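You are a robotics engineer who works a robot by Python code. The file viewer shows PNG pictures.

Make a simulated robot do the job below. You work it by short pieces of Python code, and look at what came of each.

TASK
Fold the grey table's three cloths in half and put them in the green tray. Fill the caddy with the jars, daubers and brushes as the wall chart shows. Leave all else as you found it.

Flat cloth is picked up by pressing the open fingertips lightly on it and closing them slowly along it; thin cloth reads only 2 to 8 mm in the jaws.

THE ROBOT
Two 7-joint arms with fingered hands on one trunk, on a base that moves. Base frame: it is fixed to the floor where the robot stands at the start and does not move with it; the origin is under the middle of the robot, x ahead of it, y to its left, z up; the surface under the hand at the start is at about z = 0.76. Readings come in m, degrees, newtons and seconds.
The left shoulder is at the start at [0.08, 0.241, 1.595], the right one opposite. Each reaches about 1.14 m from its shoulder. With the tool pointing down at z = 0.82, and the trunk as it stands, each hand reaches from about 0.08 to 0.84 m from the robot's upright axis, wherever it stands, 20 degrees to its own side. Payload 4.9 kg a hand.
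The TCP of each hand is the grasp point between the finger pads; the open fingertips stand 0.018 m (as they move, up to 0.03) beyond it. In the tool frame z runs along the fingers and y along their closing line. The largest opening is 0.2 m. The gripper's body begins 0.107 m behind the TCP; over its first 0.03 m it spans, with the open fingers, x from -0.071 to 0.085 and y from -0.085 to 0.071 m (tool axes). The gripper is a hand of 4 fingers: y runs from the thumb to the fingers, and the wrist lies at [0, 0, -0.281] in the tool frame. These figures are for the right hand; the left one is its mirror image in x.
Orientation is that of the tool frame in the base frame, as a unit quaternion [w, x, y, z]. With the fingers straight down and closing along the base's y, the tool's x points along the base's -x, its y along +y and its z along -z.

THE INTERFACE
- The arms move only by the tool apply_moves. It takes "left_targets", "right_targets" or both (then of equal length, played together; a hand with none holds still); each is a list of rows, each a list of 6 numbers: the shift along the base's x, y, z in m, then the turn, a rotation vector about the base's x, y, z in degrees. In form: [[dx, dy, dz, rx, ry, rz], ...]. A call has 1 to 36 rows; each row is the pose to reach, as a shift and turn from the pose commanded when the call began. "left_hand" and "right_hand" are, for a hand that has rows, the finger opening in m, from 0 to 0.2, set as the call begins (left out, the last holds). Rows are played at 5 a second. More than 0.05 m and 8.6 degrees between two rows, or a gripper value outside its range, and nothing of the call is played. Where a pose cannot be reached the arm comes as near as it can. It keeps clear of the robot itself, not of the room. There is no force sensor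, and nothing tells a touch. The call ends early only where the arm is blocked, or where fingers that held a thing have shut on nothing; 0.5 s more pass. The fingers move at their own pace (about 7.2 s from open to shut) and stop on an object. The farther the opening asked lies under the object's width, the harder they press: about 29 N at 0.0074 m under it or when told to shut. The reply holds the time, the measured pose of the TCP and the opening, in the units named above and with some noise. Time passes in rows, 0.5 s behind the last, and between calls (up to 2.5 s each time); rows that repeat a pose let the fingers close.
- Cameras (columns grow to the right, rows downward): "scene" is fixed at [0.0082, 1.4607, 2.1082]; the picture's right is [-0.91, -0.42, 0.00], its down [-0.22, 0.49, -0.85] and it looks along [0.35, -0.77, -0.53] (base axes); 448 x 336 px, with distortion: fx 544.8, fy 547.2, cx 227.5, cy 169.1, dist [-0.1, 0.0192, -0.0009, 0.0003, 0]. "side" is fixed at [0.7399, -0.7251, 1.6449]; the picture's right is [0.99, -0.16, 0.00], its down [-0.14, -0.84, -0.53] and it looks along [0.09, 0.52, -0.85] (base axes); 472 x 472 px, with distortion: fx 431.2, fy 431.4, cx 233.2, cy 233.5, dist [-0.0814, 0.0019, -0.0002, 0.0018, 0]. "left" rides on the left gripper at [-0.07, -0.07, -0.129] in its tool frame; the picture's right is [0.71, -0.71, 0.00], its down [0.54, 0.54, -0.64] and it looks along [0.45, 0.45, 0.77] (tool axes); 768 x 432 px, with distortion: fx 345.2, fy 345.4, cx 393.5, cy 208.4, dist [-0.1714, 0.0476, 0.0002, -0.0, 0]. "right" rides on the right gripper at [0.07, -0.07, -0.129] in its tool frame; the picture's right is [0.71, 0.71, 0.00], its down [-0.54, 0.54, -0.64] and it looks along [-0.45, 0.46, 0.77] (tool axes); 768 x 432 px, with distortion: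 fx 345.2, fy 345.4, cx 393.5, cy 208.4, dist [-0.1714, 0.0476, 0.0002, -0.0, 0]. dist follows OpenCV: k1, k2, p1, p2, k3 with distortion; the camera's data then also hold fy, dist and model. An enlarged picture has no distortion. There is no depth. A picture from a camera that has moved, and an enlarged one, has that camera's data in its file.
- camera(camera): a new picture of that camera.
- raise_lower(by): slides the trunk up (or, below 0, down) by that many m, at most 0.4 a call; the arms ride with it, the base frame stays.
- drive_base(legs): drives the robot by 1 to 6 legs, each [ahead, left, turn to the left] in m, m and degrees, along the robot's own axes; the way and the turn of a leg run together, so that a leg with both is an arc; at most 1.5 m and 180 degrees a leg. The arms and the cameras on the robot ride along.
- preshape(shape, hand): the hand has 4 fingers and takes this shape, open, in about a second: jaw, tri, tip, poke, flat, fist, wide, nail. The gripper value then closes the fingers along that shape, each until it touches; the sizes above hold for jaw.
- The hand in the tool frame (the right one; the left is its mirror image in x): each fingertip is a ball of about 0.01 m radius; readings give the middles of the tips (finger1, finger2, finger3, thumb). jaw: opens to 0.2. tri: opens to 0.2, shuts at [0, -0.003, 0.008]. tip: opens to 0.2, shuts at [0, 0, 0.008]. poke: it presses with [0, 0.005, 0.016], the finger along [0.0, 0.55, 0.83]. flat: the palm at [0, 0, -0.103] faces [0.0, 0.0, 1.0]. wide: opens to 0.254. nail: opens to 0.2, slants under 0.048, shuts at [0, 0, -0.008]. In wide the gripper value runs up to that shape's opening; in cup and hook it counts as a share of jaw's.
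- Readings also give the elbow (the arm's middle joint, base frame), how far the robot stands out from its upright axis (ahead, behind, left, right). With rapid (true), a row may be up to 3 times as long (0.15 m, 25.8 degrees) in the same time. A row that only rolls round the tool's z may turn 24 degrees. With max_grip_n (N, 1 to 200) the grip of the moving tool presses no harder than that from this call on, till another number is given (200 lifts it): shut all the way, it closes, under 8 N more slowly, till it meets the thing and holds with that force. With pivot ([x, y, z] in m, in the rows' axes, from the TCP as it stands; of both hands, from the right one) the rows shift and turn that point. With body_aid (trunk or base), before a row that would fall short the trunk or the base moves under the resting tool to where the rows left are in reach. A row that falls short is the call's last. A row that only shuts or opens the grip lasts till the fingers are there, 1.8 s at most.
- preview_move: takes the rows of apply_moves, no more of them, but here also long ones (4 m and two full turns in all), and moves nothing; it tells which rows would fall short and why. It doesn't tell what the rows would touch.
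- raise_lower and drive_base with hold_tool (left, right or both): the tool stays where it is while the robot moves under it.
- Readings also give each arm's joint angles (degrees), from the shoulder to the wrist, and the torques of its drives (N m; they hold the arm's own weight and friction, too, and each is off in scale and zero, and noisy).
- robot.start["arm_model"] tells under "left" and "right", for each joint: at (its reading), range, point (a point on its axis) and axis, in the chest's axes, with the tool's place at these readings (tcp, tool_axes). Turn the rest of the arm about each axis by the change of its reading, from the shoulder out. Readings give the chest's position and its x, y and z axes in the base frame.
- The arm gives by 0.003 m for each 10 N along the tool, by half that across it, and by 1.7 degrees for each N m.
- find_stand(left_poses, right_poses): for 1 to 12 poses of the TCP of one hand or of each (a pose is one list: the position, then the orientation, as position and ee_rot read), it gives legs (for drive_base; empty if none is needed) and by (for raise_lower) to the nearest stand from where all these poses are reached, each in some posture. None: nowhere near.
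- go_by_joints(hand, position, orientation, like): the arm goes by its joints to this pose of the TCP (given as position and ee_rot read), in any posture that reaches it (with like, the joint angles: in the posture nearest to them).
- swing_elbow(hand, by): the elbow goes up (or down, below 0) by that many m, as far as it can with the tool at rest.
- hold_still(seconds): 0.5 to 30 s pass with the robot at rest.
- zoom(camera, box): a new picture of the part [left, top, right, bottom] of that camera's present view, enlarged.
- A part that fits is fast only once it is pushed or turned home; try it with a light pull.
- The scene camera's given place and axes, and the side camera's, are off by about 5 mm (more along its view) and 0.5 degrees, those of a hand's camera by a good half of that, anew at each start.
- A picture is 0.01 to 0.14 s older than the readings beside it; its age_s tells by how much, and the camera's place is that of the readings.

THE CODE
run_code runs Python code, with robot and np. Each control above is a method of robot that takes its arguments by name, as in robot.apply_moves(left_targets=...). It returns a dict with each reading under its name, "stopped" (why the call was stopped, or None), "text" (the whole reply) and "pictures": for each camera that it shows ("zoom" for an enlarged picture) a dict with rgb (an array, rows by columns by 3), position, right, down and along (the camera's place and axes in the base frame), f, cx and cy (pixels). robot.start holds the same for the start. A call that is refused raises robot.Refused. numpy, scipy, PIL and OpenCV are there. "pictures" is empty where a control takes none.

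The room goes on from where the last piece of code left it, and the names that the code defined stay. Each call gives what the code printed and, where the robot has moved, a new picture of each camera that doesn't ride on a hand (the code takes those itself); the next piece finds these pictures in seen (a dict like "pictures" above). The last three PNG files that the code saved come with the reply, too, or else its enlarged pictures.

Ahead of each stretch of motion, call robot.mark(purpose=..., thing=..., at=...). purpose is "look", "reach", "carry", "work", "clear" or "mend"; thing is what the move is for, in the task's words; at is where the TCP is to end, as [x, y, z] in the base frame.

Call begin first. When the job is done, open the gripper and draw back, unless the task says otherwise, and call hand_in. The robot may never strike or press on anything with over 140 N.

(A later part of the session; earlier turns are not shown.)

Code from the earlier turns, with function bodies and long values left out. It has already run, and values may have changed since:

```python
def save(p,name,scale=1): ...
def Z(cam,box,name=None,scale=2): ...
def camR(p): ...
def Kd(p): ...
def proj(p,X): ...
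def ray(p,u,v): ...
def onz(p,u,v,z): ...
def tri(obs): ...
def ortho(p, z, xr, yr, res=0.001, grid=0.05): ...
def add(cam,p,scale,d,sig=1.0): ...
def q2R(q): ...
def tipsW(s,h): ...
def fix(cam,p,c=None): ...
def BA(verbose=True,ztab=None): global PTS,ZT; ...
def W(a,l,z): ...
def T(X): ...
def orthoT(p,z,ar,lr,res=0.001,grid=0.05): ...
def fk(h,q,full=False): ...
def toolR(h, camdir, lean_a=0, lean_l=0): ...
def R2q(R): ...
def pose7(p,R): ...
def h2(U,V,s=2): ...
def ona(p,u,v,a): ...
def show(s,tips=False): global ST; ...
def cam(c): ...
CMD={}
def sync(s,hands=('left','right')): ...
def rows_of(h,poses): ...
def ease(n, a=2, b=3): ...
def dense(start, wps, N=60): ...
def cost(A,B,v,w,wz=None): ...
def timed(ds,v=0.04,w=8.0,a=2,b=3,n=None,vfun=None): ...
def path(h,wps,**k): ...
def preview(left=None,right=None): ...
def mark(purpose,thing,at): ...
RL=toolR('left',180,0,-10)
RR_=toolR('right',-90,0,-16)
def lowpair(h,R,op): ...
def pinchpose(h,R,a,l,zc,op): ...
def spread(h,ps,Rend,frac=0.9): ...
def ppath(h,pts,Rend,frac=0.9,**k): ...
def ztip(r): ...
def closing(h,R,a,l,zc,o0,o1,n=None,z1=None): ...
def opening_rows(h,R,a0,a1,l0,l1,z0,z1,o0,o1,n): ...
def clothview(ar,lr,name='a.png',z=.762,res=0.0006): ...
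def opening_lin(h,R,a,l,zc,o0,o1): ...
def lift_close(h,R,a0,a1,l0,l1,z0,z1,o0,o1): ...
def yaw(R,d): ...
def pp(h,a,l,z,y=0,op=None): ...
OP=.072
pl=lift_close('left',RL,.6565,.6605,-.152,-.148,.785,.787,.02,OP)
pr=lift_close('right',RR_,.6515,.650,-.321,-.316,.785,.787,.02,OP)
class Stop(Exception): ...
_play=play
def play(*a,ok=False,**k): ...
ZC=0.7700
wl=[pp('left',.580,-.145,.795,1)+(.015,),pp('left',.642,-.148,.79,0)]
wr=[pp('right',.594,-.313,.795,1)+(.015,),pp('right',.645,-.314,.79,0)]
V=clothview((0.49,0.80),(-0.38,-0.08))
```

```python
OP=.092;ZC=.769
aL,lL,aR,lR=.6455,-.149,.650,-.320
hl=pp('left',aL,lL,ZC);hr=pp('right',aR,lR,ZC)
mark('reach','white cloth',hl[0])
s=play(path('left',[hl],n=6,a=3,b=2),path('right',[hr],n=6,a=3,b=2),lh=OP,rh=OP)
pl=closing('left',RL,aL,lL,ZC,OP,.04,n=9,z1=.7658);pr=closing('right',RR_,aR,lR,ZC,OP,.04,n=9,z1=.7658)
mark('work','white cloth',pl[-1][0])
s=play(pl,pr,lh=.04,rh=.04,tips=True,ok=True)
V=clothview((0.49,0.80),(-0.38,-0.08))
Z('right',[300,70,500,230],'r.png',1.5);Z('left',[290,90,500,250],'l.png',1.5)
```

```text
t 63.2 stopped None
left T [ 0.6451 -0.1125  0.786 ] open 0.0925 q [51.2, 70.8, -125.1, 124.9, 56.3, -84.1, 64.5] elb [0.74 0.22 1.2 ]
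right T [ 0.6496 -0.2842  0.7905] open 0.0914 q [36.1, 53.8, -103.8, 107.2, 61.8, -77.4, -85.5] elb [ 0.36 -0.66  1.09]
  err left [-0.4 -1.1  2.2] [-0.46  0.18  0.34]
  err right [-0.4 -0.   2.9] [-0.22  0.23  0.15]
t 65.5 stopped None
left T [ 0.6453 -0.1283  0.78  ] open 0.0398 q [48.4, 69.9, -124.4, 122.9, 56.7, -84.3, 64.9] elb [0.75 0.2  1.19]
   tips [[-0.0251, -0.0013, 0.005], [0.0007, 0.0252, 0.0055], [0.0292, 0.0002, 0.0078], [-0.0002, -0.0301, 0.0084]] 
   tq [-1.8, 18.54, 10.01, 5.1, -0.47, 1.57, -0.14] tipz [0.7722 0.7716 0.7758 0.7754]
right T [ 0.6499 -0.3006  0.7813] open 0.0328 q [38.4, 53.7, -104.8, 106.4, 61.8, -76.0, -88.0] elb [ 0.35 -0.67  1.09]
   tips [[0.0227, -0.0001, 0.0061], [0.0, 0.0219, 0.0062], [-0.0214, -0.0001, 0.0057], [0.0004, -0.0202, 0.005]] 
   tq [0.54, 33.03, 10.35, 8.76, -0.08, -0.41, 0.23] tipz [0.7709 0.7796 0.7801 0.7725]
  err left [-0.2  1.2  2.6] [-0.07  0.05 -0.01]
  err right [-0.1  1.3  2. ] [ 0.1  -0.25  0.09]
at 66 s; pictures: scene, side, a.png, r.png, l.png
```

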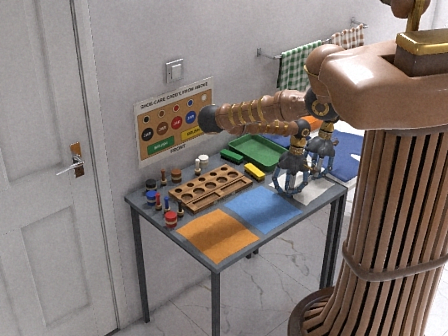

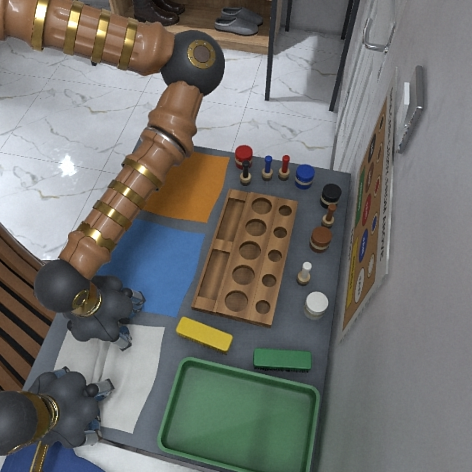

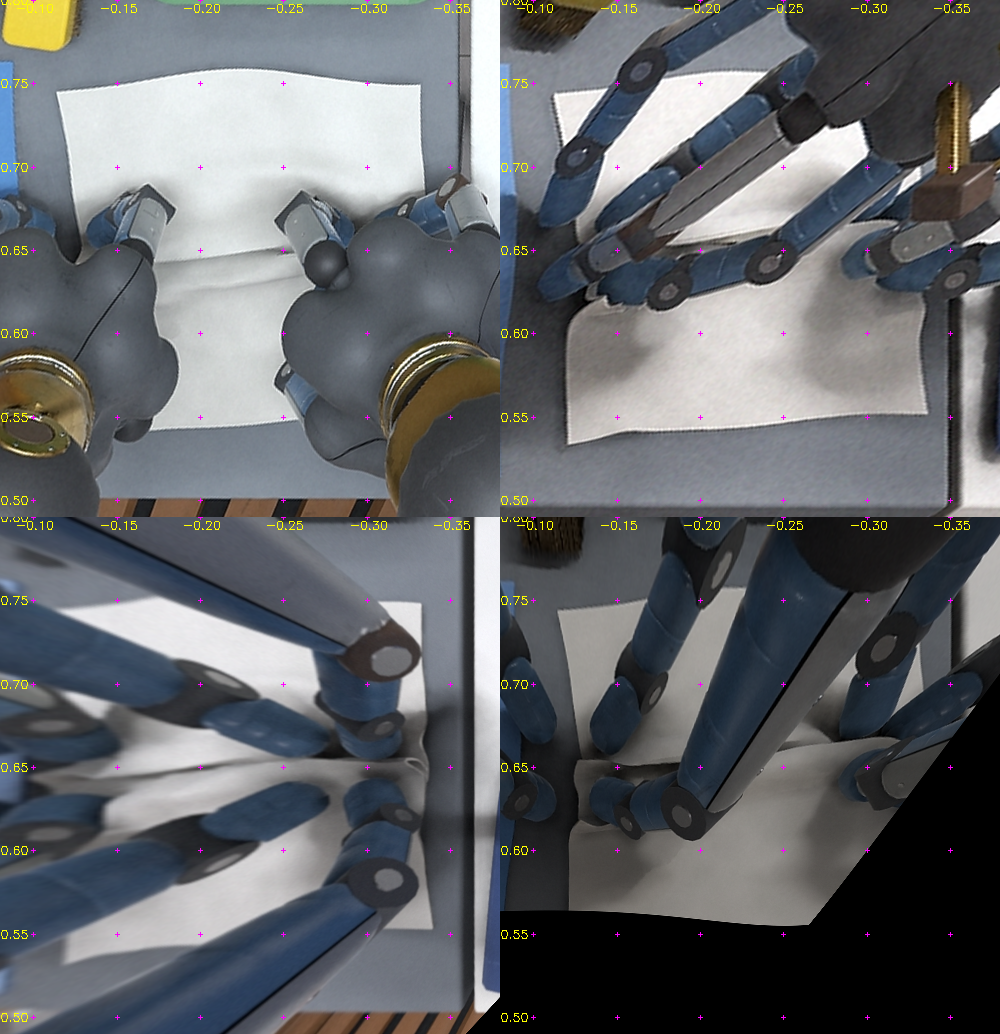

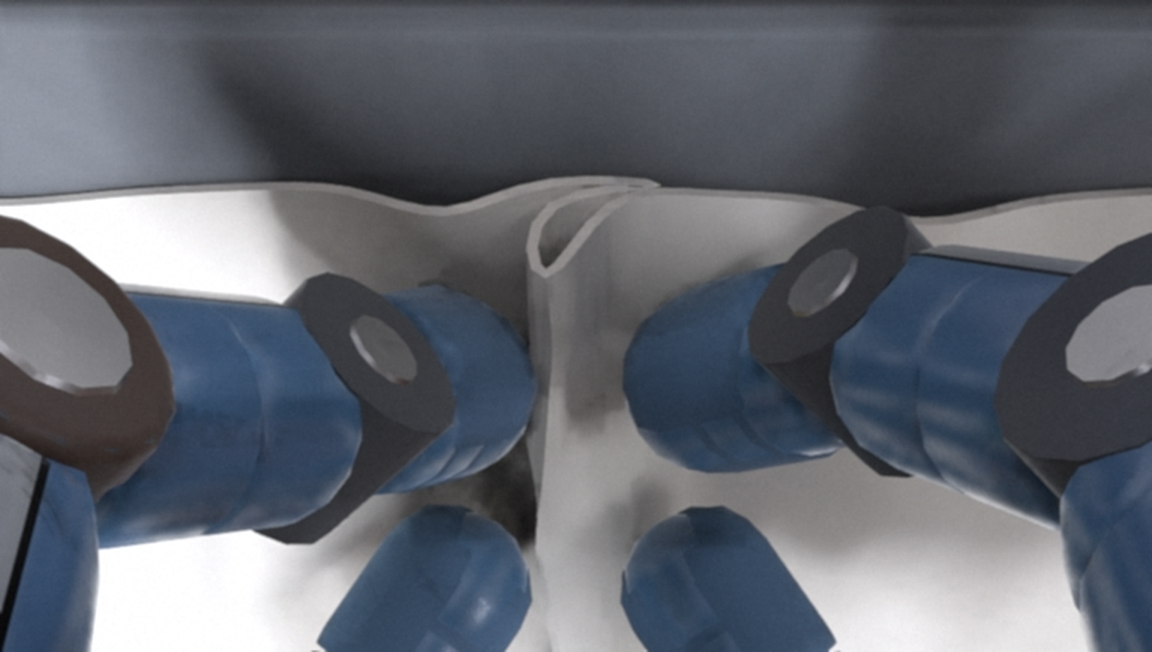

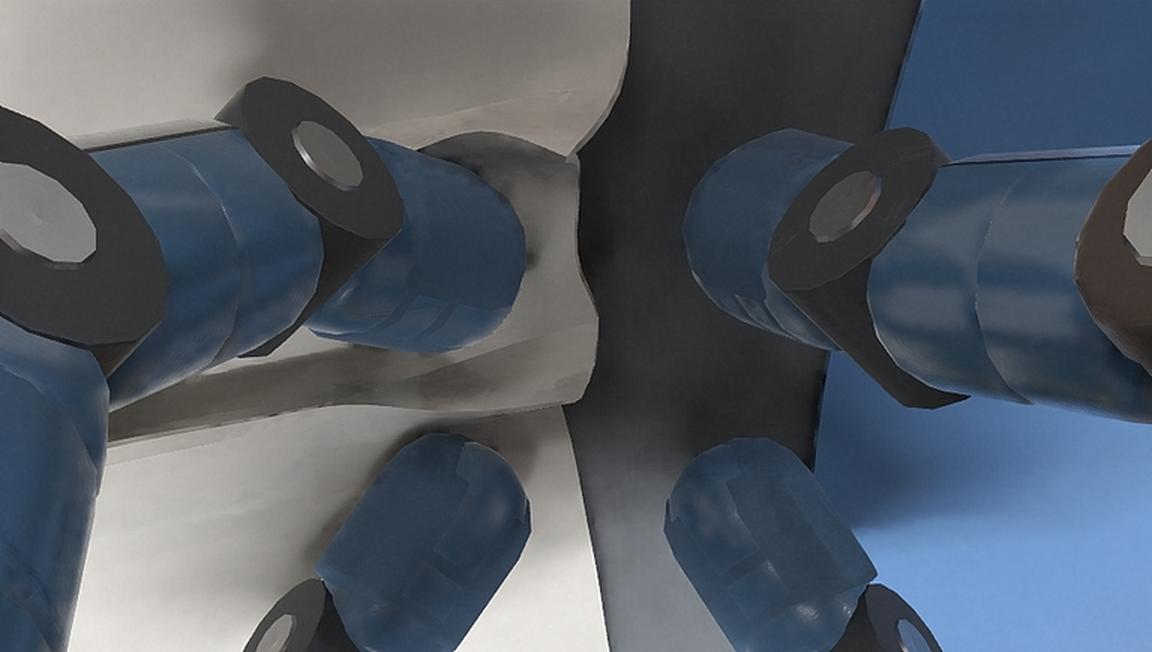

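```python
def shut_rows(h,R,a,l,z0,o0):
    rows=closing(h,R,a,l,z0,o0,.010,n=5,z1=.7655)
    return rows+[pinchpose(h,R,a,l,z,.010) for z in (.7665,.7685,.770)]
pl=shut_rows('left',RL,aL,lL+.003,.7655,.04);pr=shut_rows('right',RR_,aR,lR+.003,.7658,.036)
mark('work','white cloth',pl[-1][0])
s=play(pl,pr,lh=0,rh=0,tips=True,ok=True)
pl=path('left',[(CMD['left'][0]+[0,0,.05],RL)],n=7,a=4,b=2);pr=path('right',[(CMD['right'][0]+[0,0,.05],RR_)],n=7,a=4,b=2)
mark('work','white cloth',pl[-1][0])
s=play(pl,pr,tips=True,ok=True)
Z('right',[200,0,600,300],'a.png',1.5);Z('left',[200,0,600,300],'b.png',1.5)
zs=Z('scene',[270,160,350,220],'c.png')
```

```text
t 67.8 stopped None
left T [ 0.6444 -0.1381  0.7858] open 0.0 q [47.6, 69.7, -123.2, 122.7, 57.6, -85.0, 65.0] elb [0.75 0.2  1.19]
   tips [[-0.0099, -0.0032, 0.0132], [0.001, 0.011, 0.0128], [0.0108, -0.0014, 0.0132], [-0.0001, -0.012, 0.0127]] 
   tq [0.06, 19.12, 6.63, 1.94, -0.77, 0.41, -0.07] tipz [0.772  0.7719 0.7742 0.7748]
right T [ 0.6496 -0.3086  0.7807] open 0.0232 q [39.1, 53.9, -105.0, 106.3, 62.2, -76.0, -88.8] elb [ 0.35 -0.67  1.09]
   tips [[0.0112, 0.0008, 0.0017], [0.002, 0.0127, 0.003], [-0.0079, -0.0028, 0.0033], [0.0001, -0.0134, 0.0035]] 
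   tq [0.14, 31.86, 12.06, 9.17, 0.42, 0.42, 0.17] tipz [0.777  0.7799 0.7785 0.7747]
  err left [-1.1 -1.2  6.1] [-0.2   0.25 -0.1 ]
  err right [-0.4  0.4  0.1] [ 0.04 -0.15  0.1 ]
t 70.0 stopped None
left T [ 0.6451 -0.1372  0.8298] open 0.0 q [47.9, 72.4, -119.7, 127.1, 61.1, -88.0, 66.5] elb [0.76 0.2  1.21]
   tips [[-0.0132, -0.0011, 0.0118], [-0.0023, 0.0107, 0.0107], [0.0118, 0.0014, 0.0116], [0.0005, -0.01, 0.0088]] 
   tq [-0.4, 20.86, 10.43, 6.04, 0.25, -0.11, -0.16] tipz [0.8167 0.8177 0.8197 0.8224]
right T [ 0.6503 -0.3092  0.8309] open 0.0209 q [38.9, 56.4, -101.7, 110.9, 64.8, -79.9, -86.0] elb [ 0.35 -0.68  1.11]
   tips [[0.0105, 0.0009, 0.0025], [0.0018, 0.0128, 0.0038], [-0.0103, -0.0028, 0.0025], [0.0007, -0.0142, 0.0056]] 
   tq [0.38, 31.78, 11.94, 9.84, 0.54, 0.72, 0.17] tipz [0.8266 0.8294 0.83   0.8226]
  err left [-0.4 -0.2  0.1] [-0.1  -0.09 -0.13]
  err right [ 0.3 -0.2  0.3] [ 0.04 -0.15  0.1 ]
at 71 s; pictures: scene, side, a.png, b.png, c.png
```

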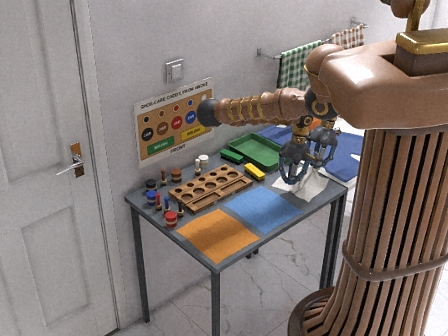

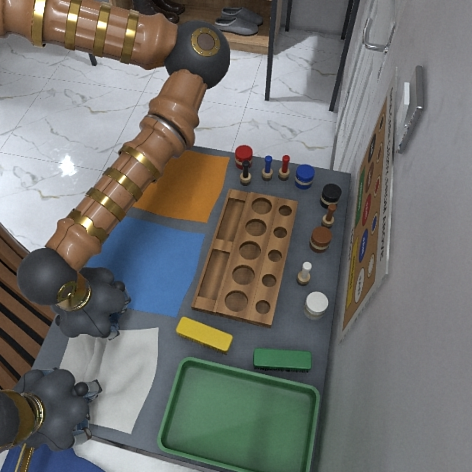

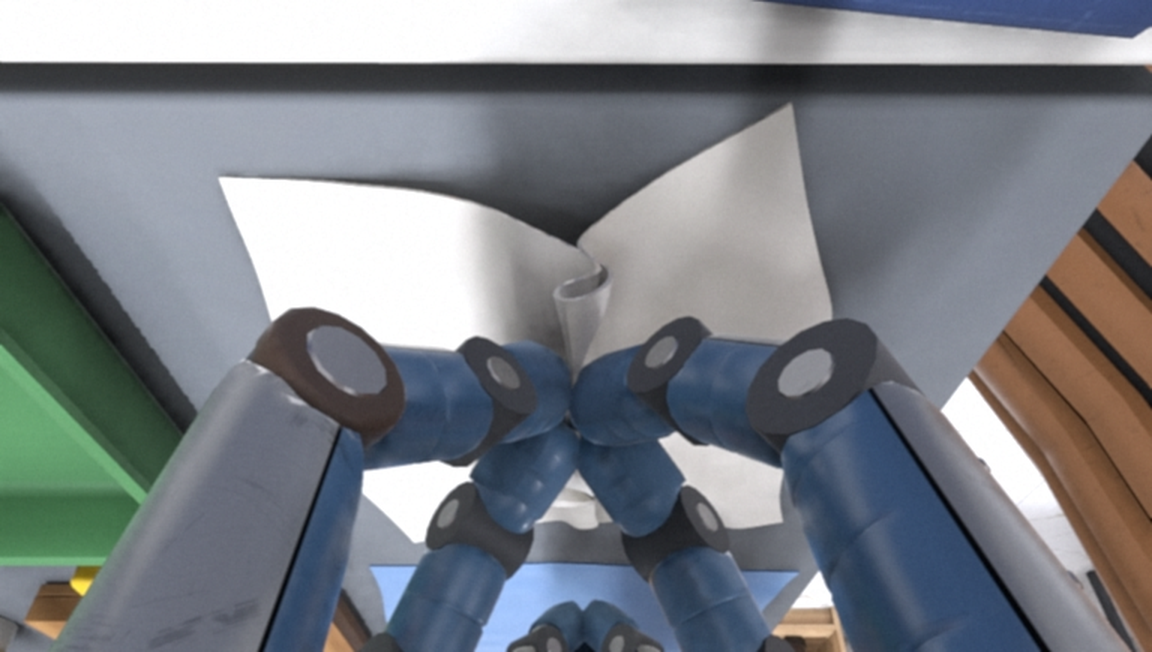

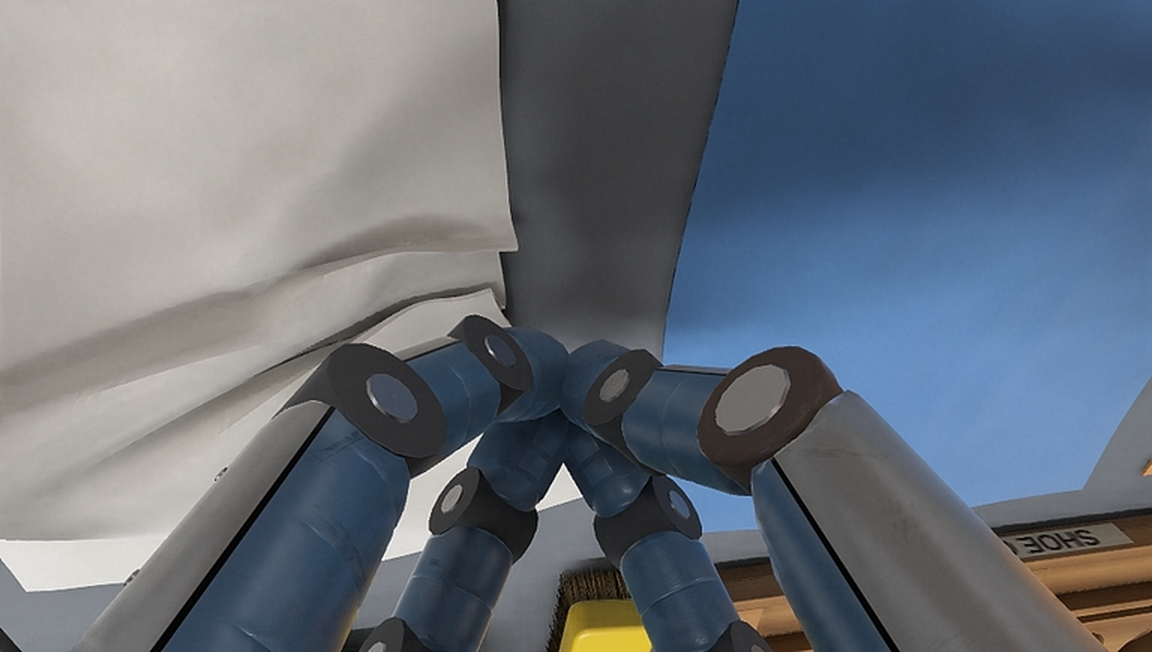

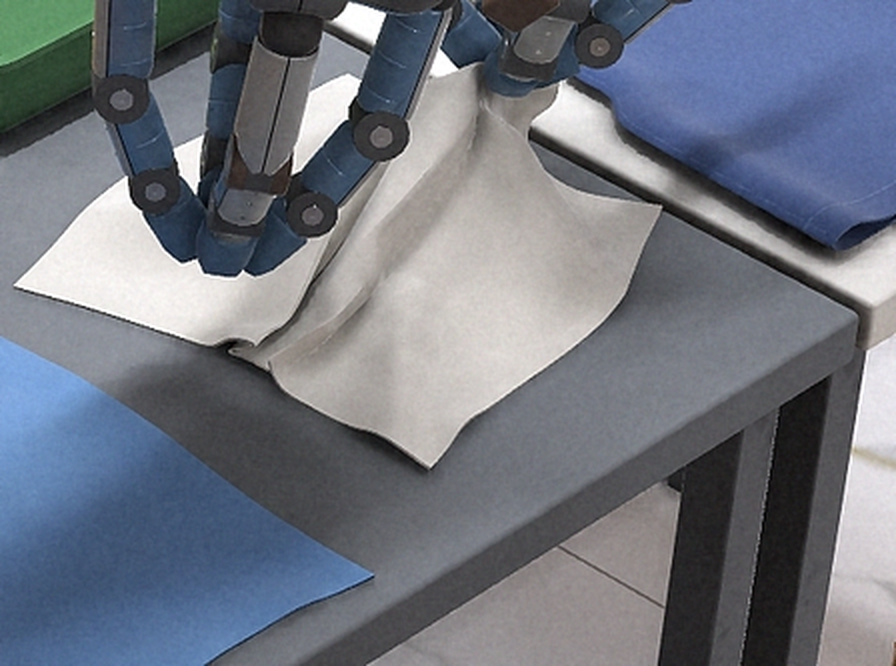

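```python
V=clothview((0.49,0.80),(-0.38,-0.08))
za=Z('scene',[270,172,320,209],'b.png');zb=Z('left',[230,0,480,230],'c.png',1.5)
```

```text
at 71 s; pictures: a.png, b.png, c.png
```

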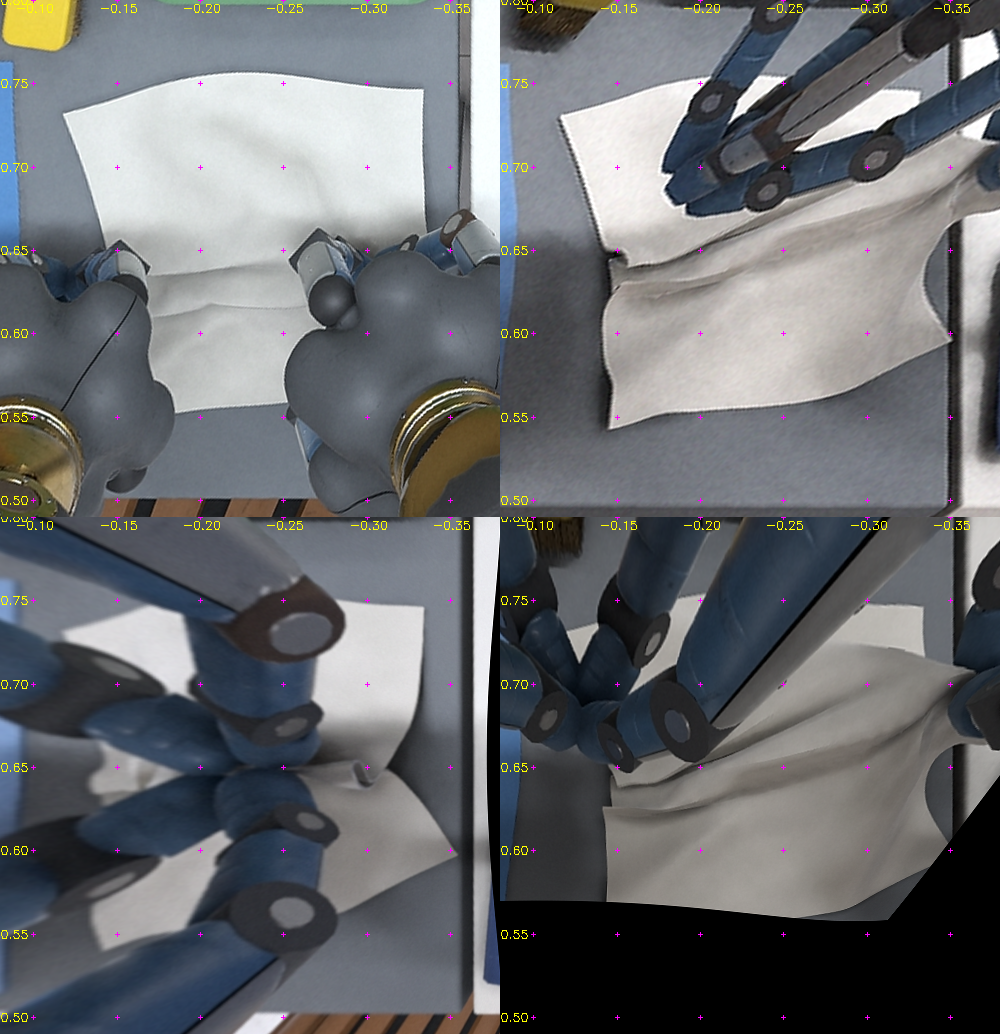

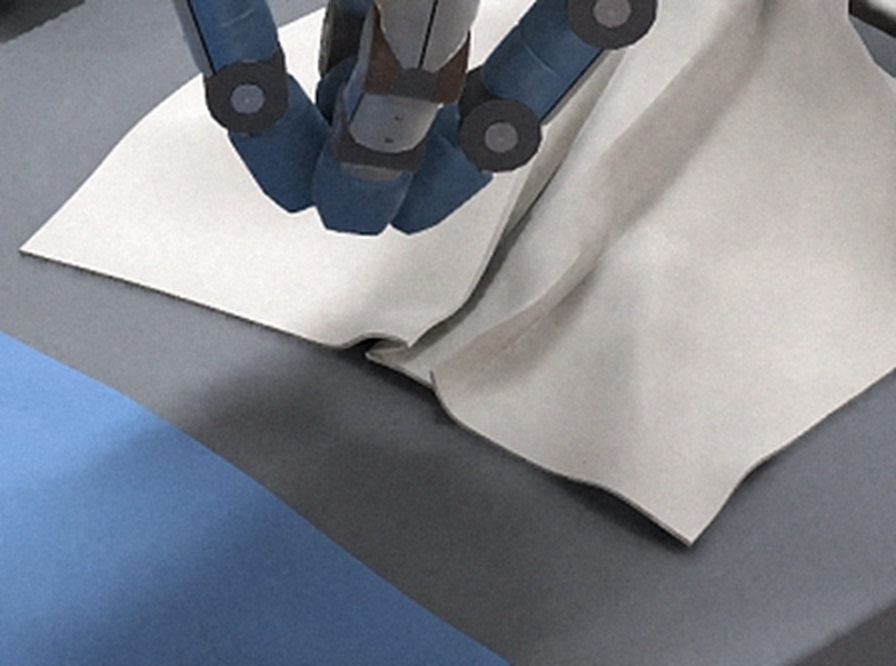

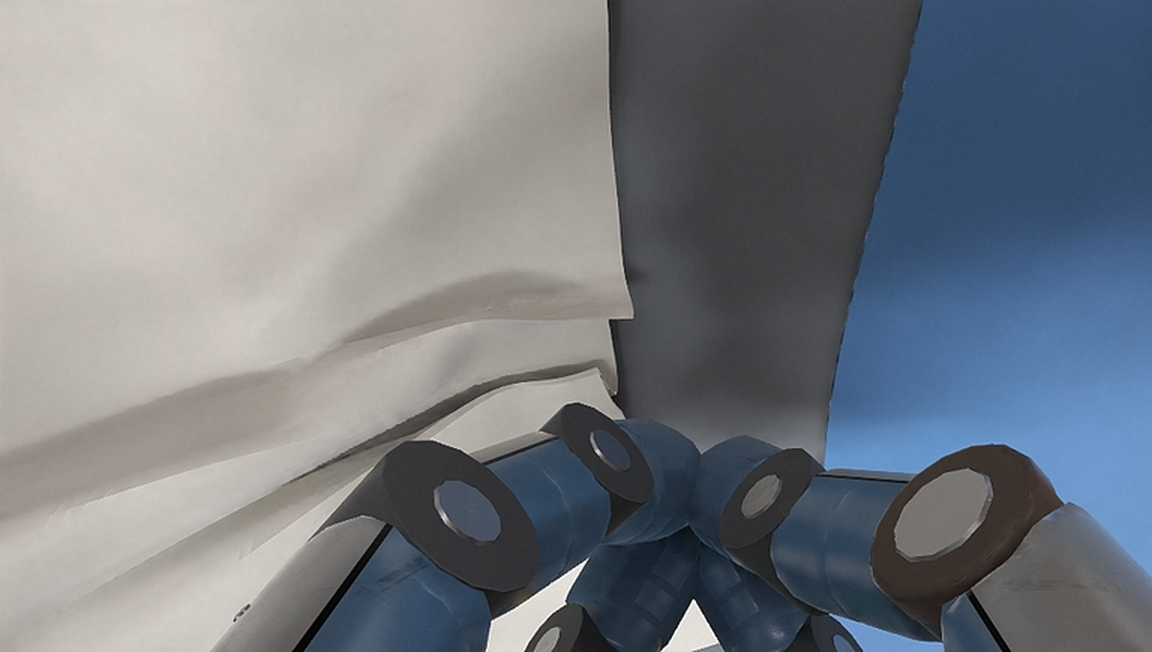

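```python
RL=toolR('left',180,0,16)
OP=.064;ZC=.769
aL,lL=.640,-.163
h0=pinchpose('left',yaw(RL,4),aL,lL,.80,OP);h1=pinchpose('left',yaw(RL,4),aL,lL,ZC,OP)
pl=path('left',[h0+(.015,),h1],n=15,b=3)
pl=timed(dense(CMD['left'],[h0]),n=11,a=2,b=1)+timed(dense(h0,[h1]),n=5,a=1,b=3)
preview(pl)
mark('mend','white cloth',pl[-1][0])
s=play(pl,lh=OP,tips=True)
Z('left',[230,30,560,260],'b.png',1.5);Z('scene',[270,165,330,209],'c.png')
```

```text
every row is in reach
left fingertips at the last pose, as now bent (base frame): [[0.504, -0.433, 0.778], [0.52, -0.437, 0.779], [0.527, -0.423, 0.773], [0.512, -0.419, 0.776]]
t 74.8 stopped None
left T [ 0.6407 -0.1891  0.7872] open 0.0646 q [63.1, 65.1, -126.7, 128.5, 42.6, -65.6, 62.9] elb [0.69 0.29 1.15]
   tips [[-0.0418, 0.0006, 0.0081], [0.0005, 0.0414, 0.0078], [0.0417, 0.0014, 0.0077], [0.0004, -0.0414, 0.0077]] 
   tq [-0.23, 18.78, 8.39, 6.03, -0.48, 0.29, -0.14] tipz [0.7876 0.7874 0.772  0.7719]
right T [ 0.6497 -0.3089  0.8309] open 0.0209 q [38.9, 56.4, -101.6, 110.9, 64.9, -79.9, -86.0] elb [ 0.35 -0.68  1.11]
   tips [[0.0105, 0.0009, 0.0025], [0.0018, 0.0128, 0.0038], [-0.0103, -0.0028, 0.0025], [0.0007, -0.0142, 0.0056]] 
   tq [-0.04, 32.47, 12.25, 9.83, 0.6, 0.64, 0.16] tipz [0.8266 0.8294 0.83   0.8226]
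  err left [-1.1  0.2  2.3] [0.33 0.15 0.12]
at 75 s; pictures: scene, side, b.png, c.png
```

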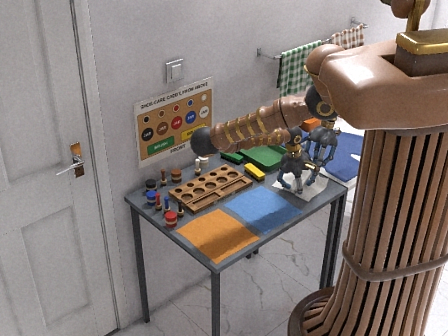

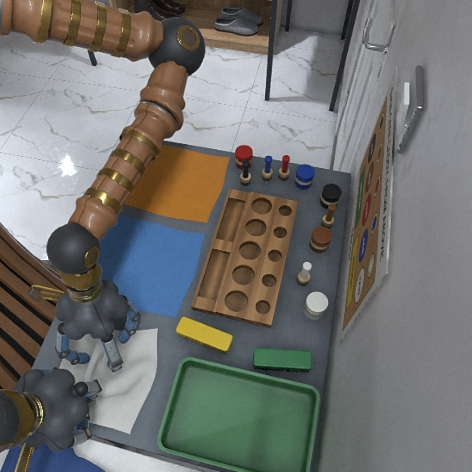

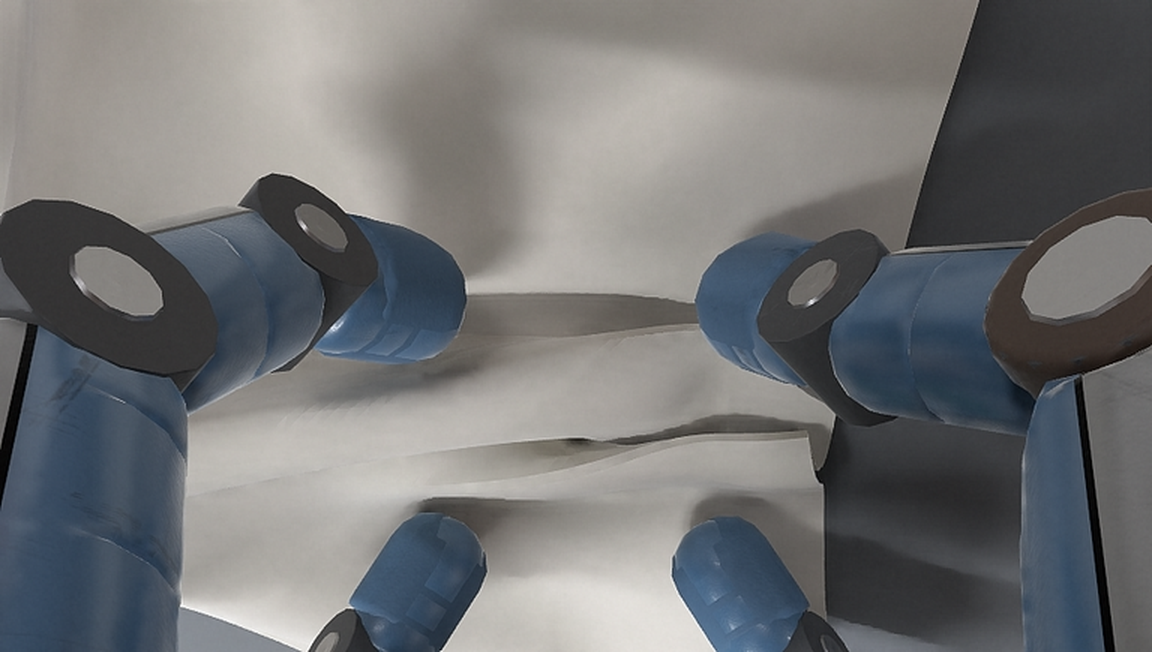

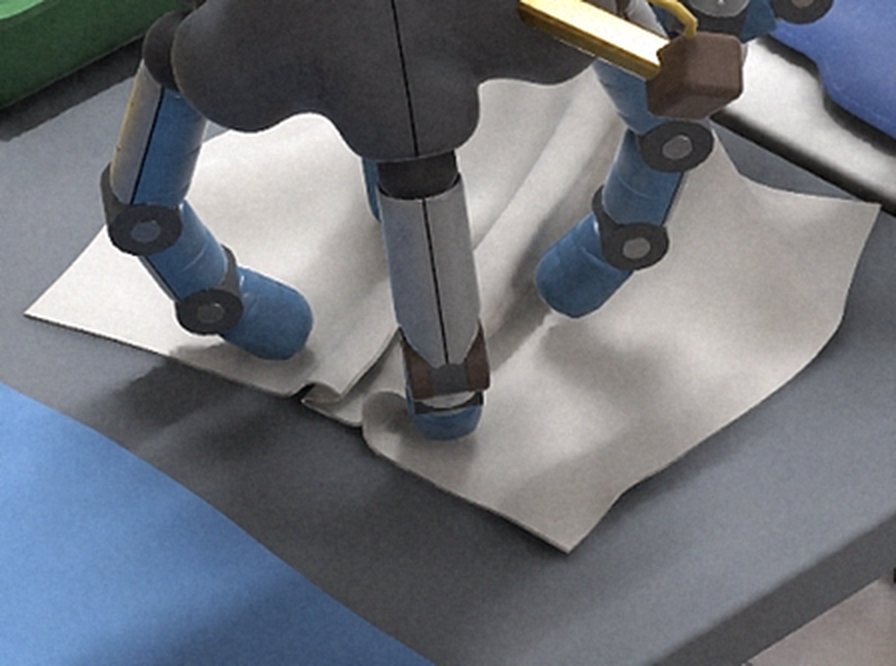

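```python
RLy=yaw(RL,4)
pl=closing('left',RLy,aL,lL,ZC,OP,.010,n=9,z1=.7655)+[pinchpose('left',RLy,aL,lL,z,.010) for z in (.7655,.7675,.770)]
mark('work','white cloth',pl[-1][0])
s=play(pl,lh=0,tips=True,ok=True)
pl=path('left',[(W(.643,-.165,.8306),RL)],n=7,a=4,b=2)
mark('work','white cloth',pl[-1][0])
s=play(pl,tips=True,ok=True)
Z('right',[200,0,600,300],'a.png',1.5);Z('left',[200,0,600,300],'b.png',1.5)
zs=Z('scene',[270,160,350,220],'c.png')
```

```text
t 77.7 stopped None
left T [ 0.6396 -0.1718  0.7828] open 0.0007 q [65.7, 65.9, -128.8, 129.3, 41.5, -64.1, 61.9] elb [0.68 0.3  1.16]
   tips [[-0.0076, -0.0025, 0.0121], [0.0019, 0.0126, 0.0106], [0.0146, 0.0011, 0.0093], [0.0001, -0.0118, 0.0075]] 
   tq [1.32, 18.98, 7.49, 5.78, -0.34, -0.27, -0.06] tipz [0.7722 0.7747 0.7712 0.7733]
right T [ 0.6499 -0.3086  0.8307] open 0.0203 q [38.9, 56.3, -101.6, 110.9, 64.9, -79.9, -86.0] elb [ 0.35 -0.68  1.11]
   tips [[0.0105, 0.0009, 0.0025], [0.0008, 0.0132, 0.0038], [-0.0103, -0.0028, 0.0025], [0.0, -0.0128, 0.0049]] 
   tq [1.54, 34.25, 12.35, 9.71, -0.05, 0.07, 0.2] tipz [0.8264 0.8295 0.8298 0.8235]
  err left [-1.  -0.8  2.2] [0.08 0.09 0.01]
t 79.7 stopped None
left T [ 0.6427 -0.1651  0.8307] open 0.0 q [65.5, 71.1, -125.2, 133.8, 47.6, -64.6, 59.2] elb [0.69 0.31 1.2 ]
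   tips [[-0.0082, -0.0026, 0.0121], [0.0028, 0.0137, 0.0117], [0.0146, 0.0011, 0.0093], [-0.0004, -0.0131, 0.0085]] 
   tq [-0.03, 19.54, 9.79, 7.84, 0.03, 0.48, -0.07] tipz [0.8202 0.8216 0.8191 0.8201]
right T [ 0.6499 -0.3086  0.8311] open 0.0184 q [38.9, 56.4, -101.6, 110.9, 64.9, -79.9, -86.0] elb [ 0.35 -0.68  1.11]
   tips [[0.0105, 0.0009, 0.0025], [0.0018, 0.0125, 0.0047], [-0.0087, -0.0017, 0.0042], [0.0, -0.0128, 0.0049]] 
   tq [0.35, 32.28, 12.02, 10.21, 0.29, 0.36, 0.26] tipz [0.8268 0.8287 0.8285 0.8239]
  err left [-0.3 -0.1  0.1] [-0.13  0.1   0.22]
at 80 s; pictures: scene, side, a.png, b.png, c.png
```

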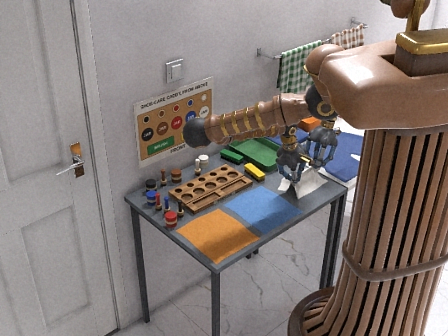

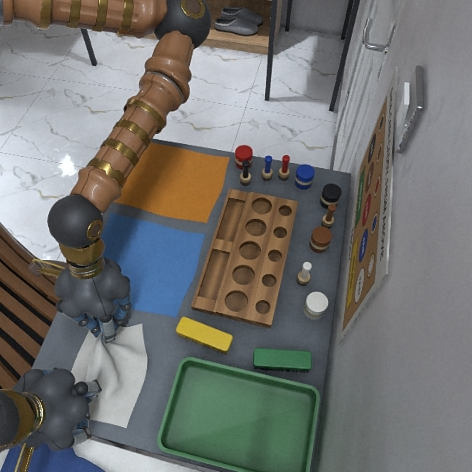

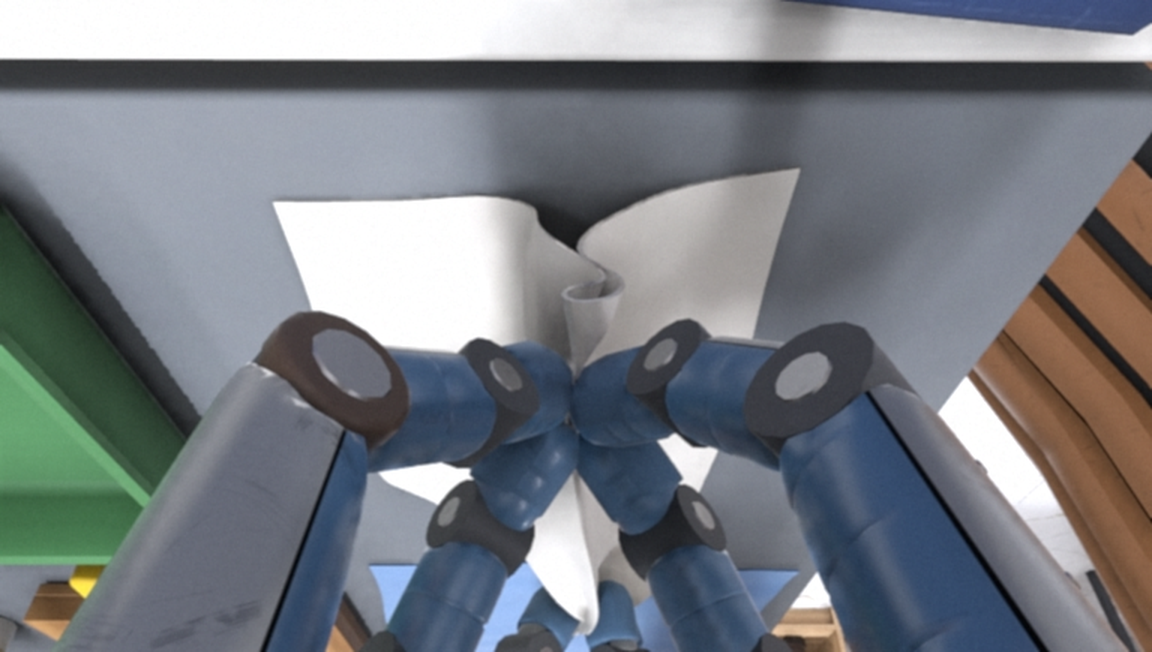

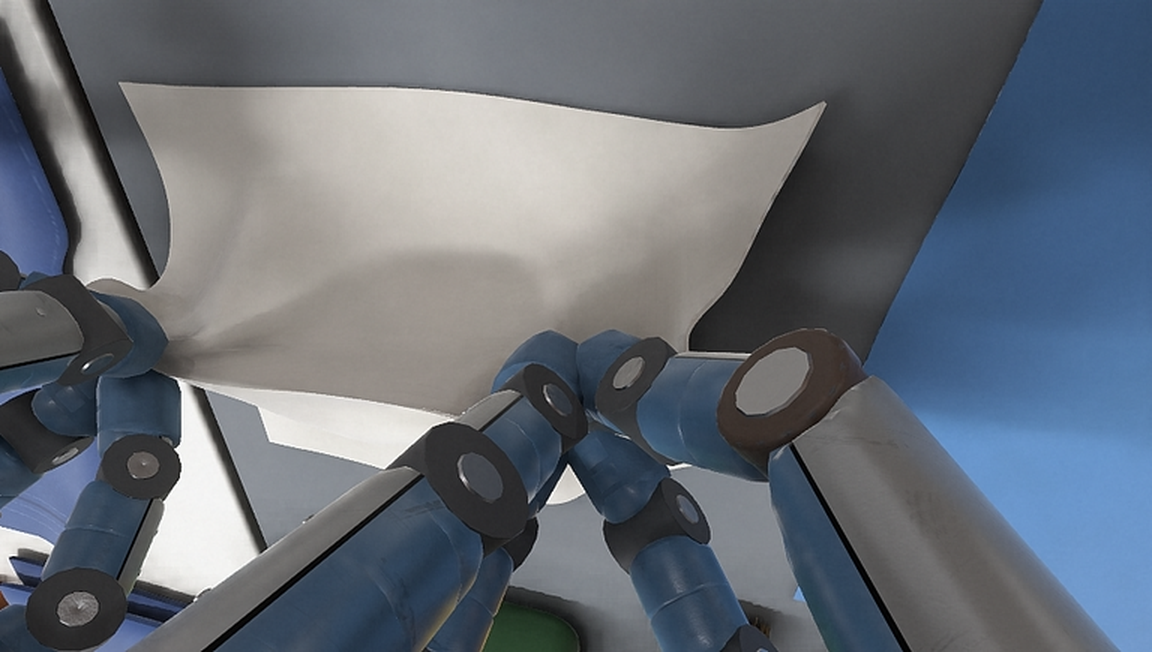

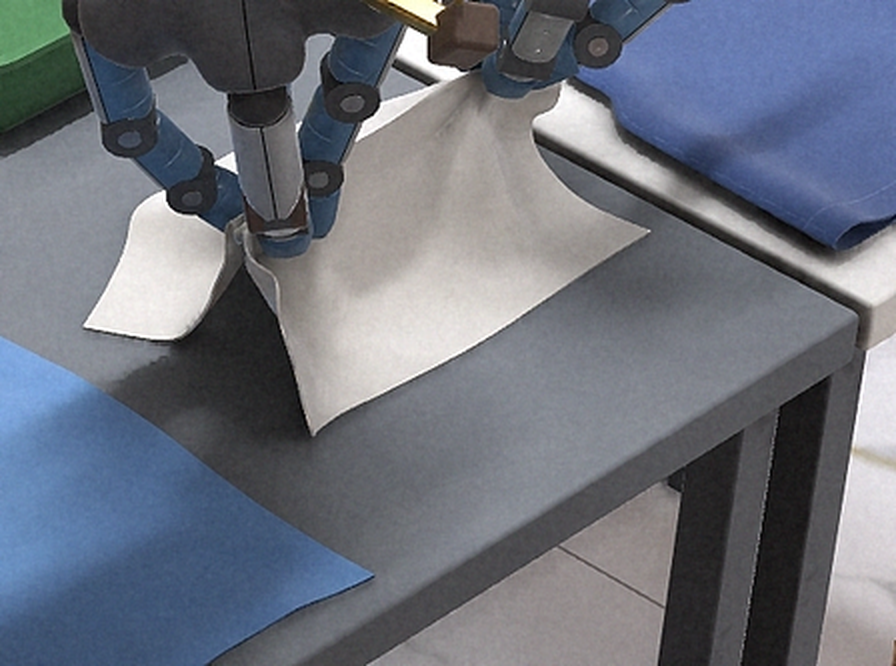

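```python
pl=path('left',[(W(.655,-.165,.925),RL)],n=7);pr=path('right',[(W(.655,-.3086,.925),RR_)],n=7)
mark('work','white cloth',pl[-1][0])
s=play(pl,pr,tips=True)
zr=Z('right',[200,0,600,300],'a.png',1.5);zl=Z('left',[150,0,600,300],'b.png',1.5)
zs=Z('scene',[270,145,350,205],'c.png')
```

```text
t 81.6 stopped None
left T [ 0.6551 -0.1652  0.9249] open 0.0 q [65.0, 78.0, -114.3, 140.3, 59.2, -68.8, 60.4] elb [0.71 0.32 1.25]
   tips [[-0.0082, -0.0026, 0.0121], [0.0028, 0.0137, 0.0117], [0.0146, 0.0011, 0.0093], [-0.0004, -0.0131, 0.0085]] 
   tq [0.43, 19.94, 10.3, 5.56, -0.12, 0.71, -0.15] tipz [0.9144 0.9158 0.9133 0.9143]
right T [ 0.6554 -0.308   0.9253] open 0.0182 q [36.7, 61.8, -93.9, 116.6, 72.1, -85.9, -81.1] elb [ 0.38 -0.69  1.15]
   tips [[0.0105, 0.0009, 0.0025], [0.0018, 0.0125, 0.0047], [-0.0087, -0.0017, 0.0042], [0.0, -0.0128, 0.0049]] 
   tq [0.06, 35.87, 12.44, 7.69, 0.44, 0.38, 0.15] tipz [0.921  0.9228 0.9227 0.9181]
  err left [ 0.1 -0.2 -0.1] [-0.14  0.12  0.35]
  err right [0.4 0.6 0.3] [ 0.04 -0.15  0.1 ]
at 82 s; pictures: scene, side, a.png, b.png, c.png
```

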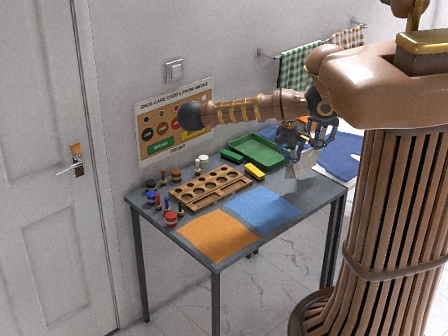

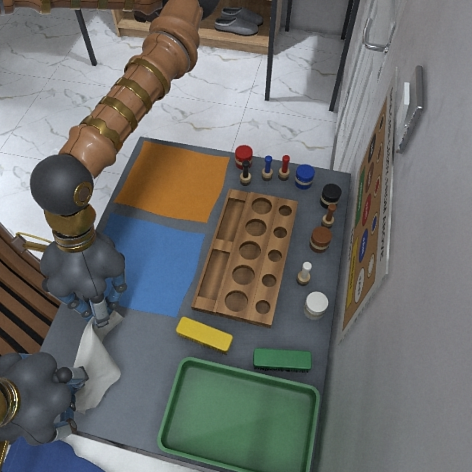

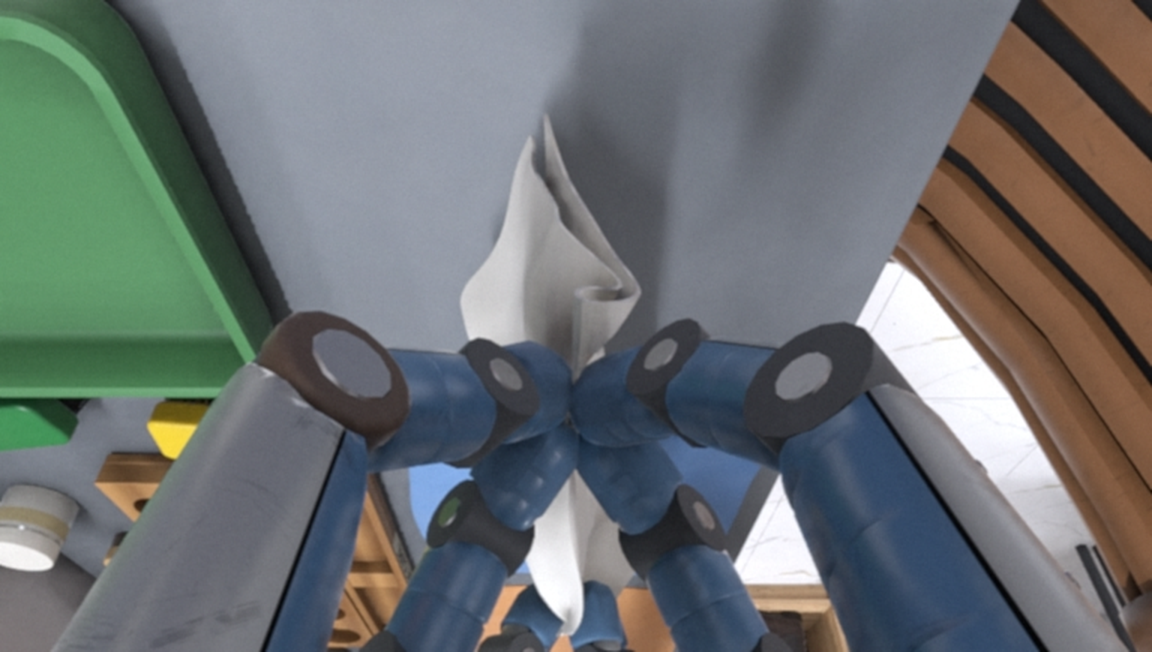

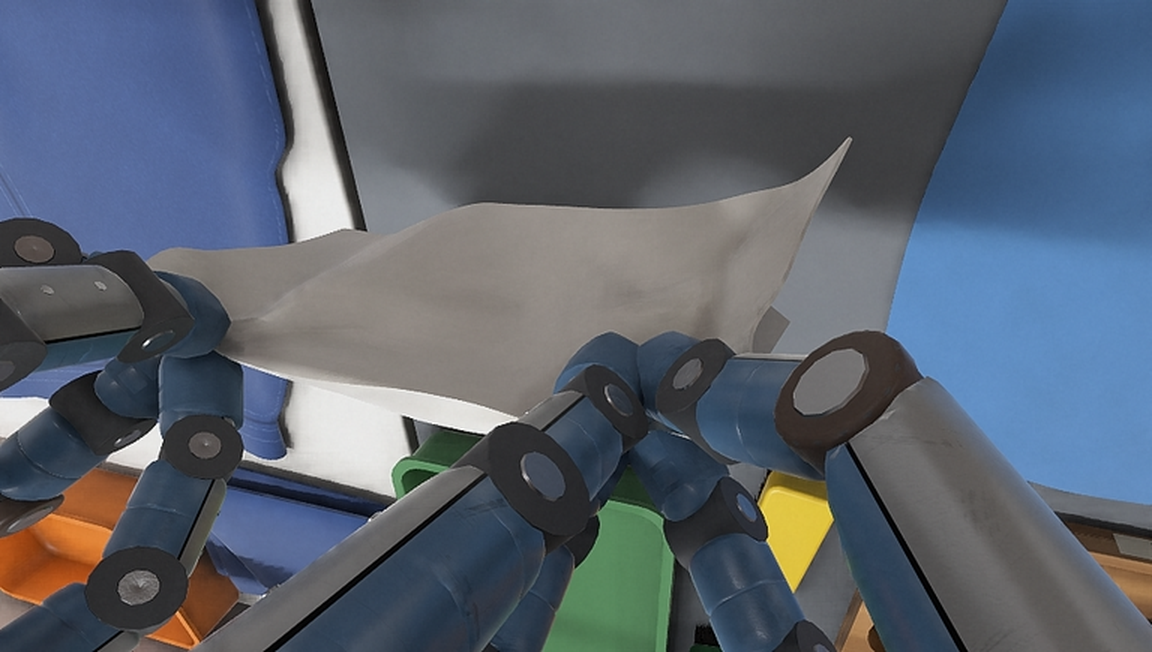

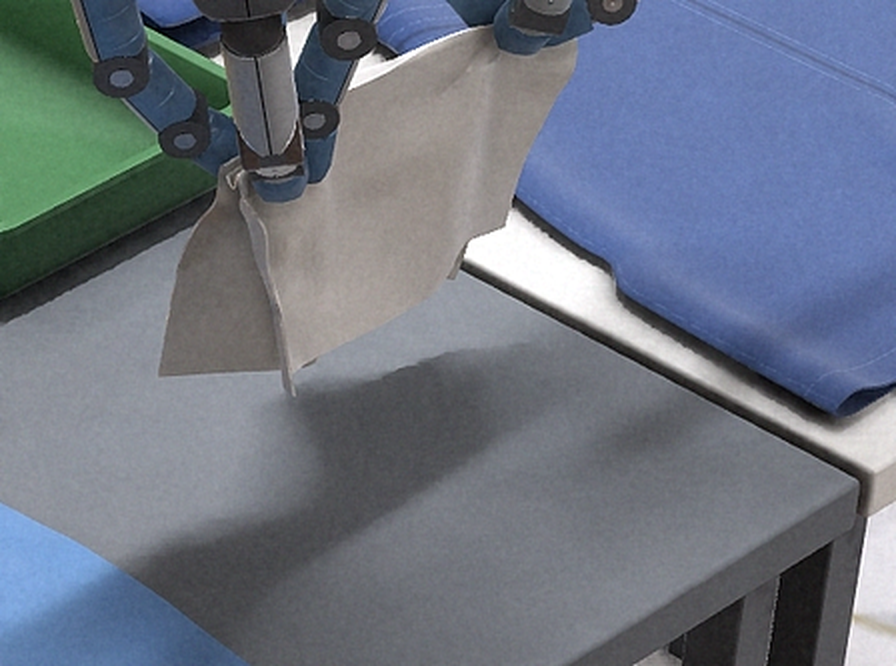

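```python
ps,pl_,pr_=fix('scene',zs),fix('left',zl),fix('right',zr)
for nm,ob in (('NL',[(ps,*h2(293,396)),(pl_,*h2(850,138,1.5))]),('FL',[(ps,*h2(160,377)),(pl_,*h2(789,320,1.5))]),('NR',[(ps,*h2(506,228)),(pl_,*h2(345,229,1.5)),(pr_,*h2(547,113,1.5))])):
    X,e=tri(ob);print(nm,T(X).round(3),e)
zsd=Z('side',[40,300,160,420],'a.png')
```

```text
NL [ 0.603 -0.126  0.848] [0.0002, 0.0002]
FL [ 0.674 -0.133  0.818] [0.0001, 0.0001]
NR [ 0.663 -0.326  0.81 ] [0.0009, 0.0008, 0.0003]
at 82 s; pictures: a.png
```

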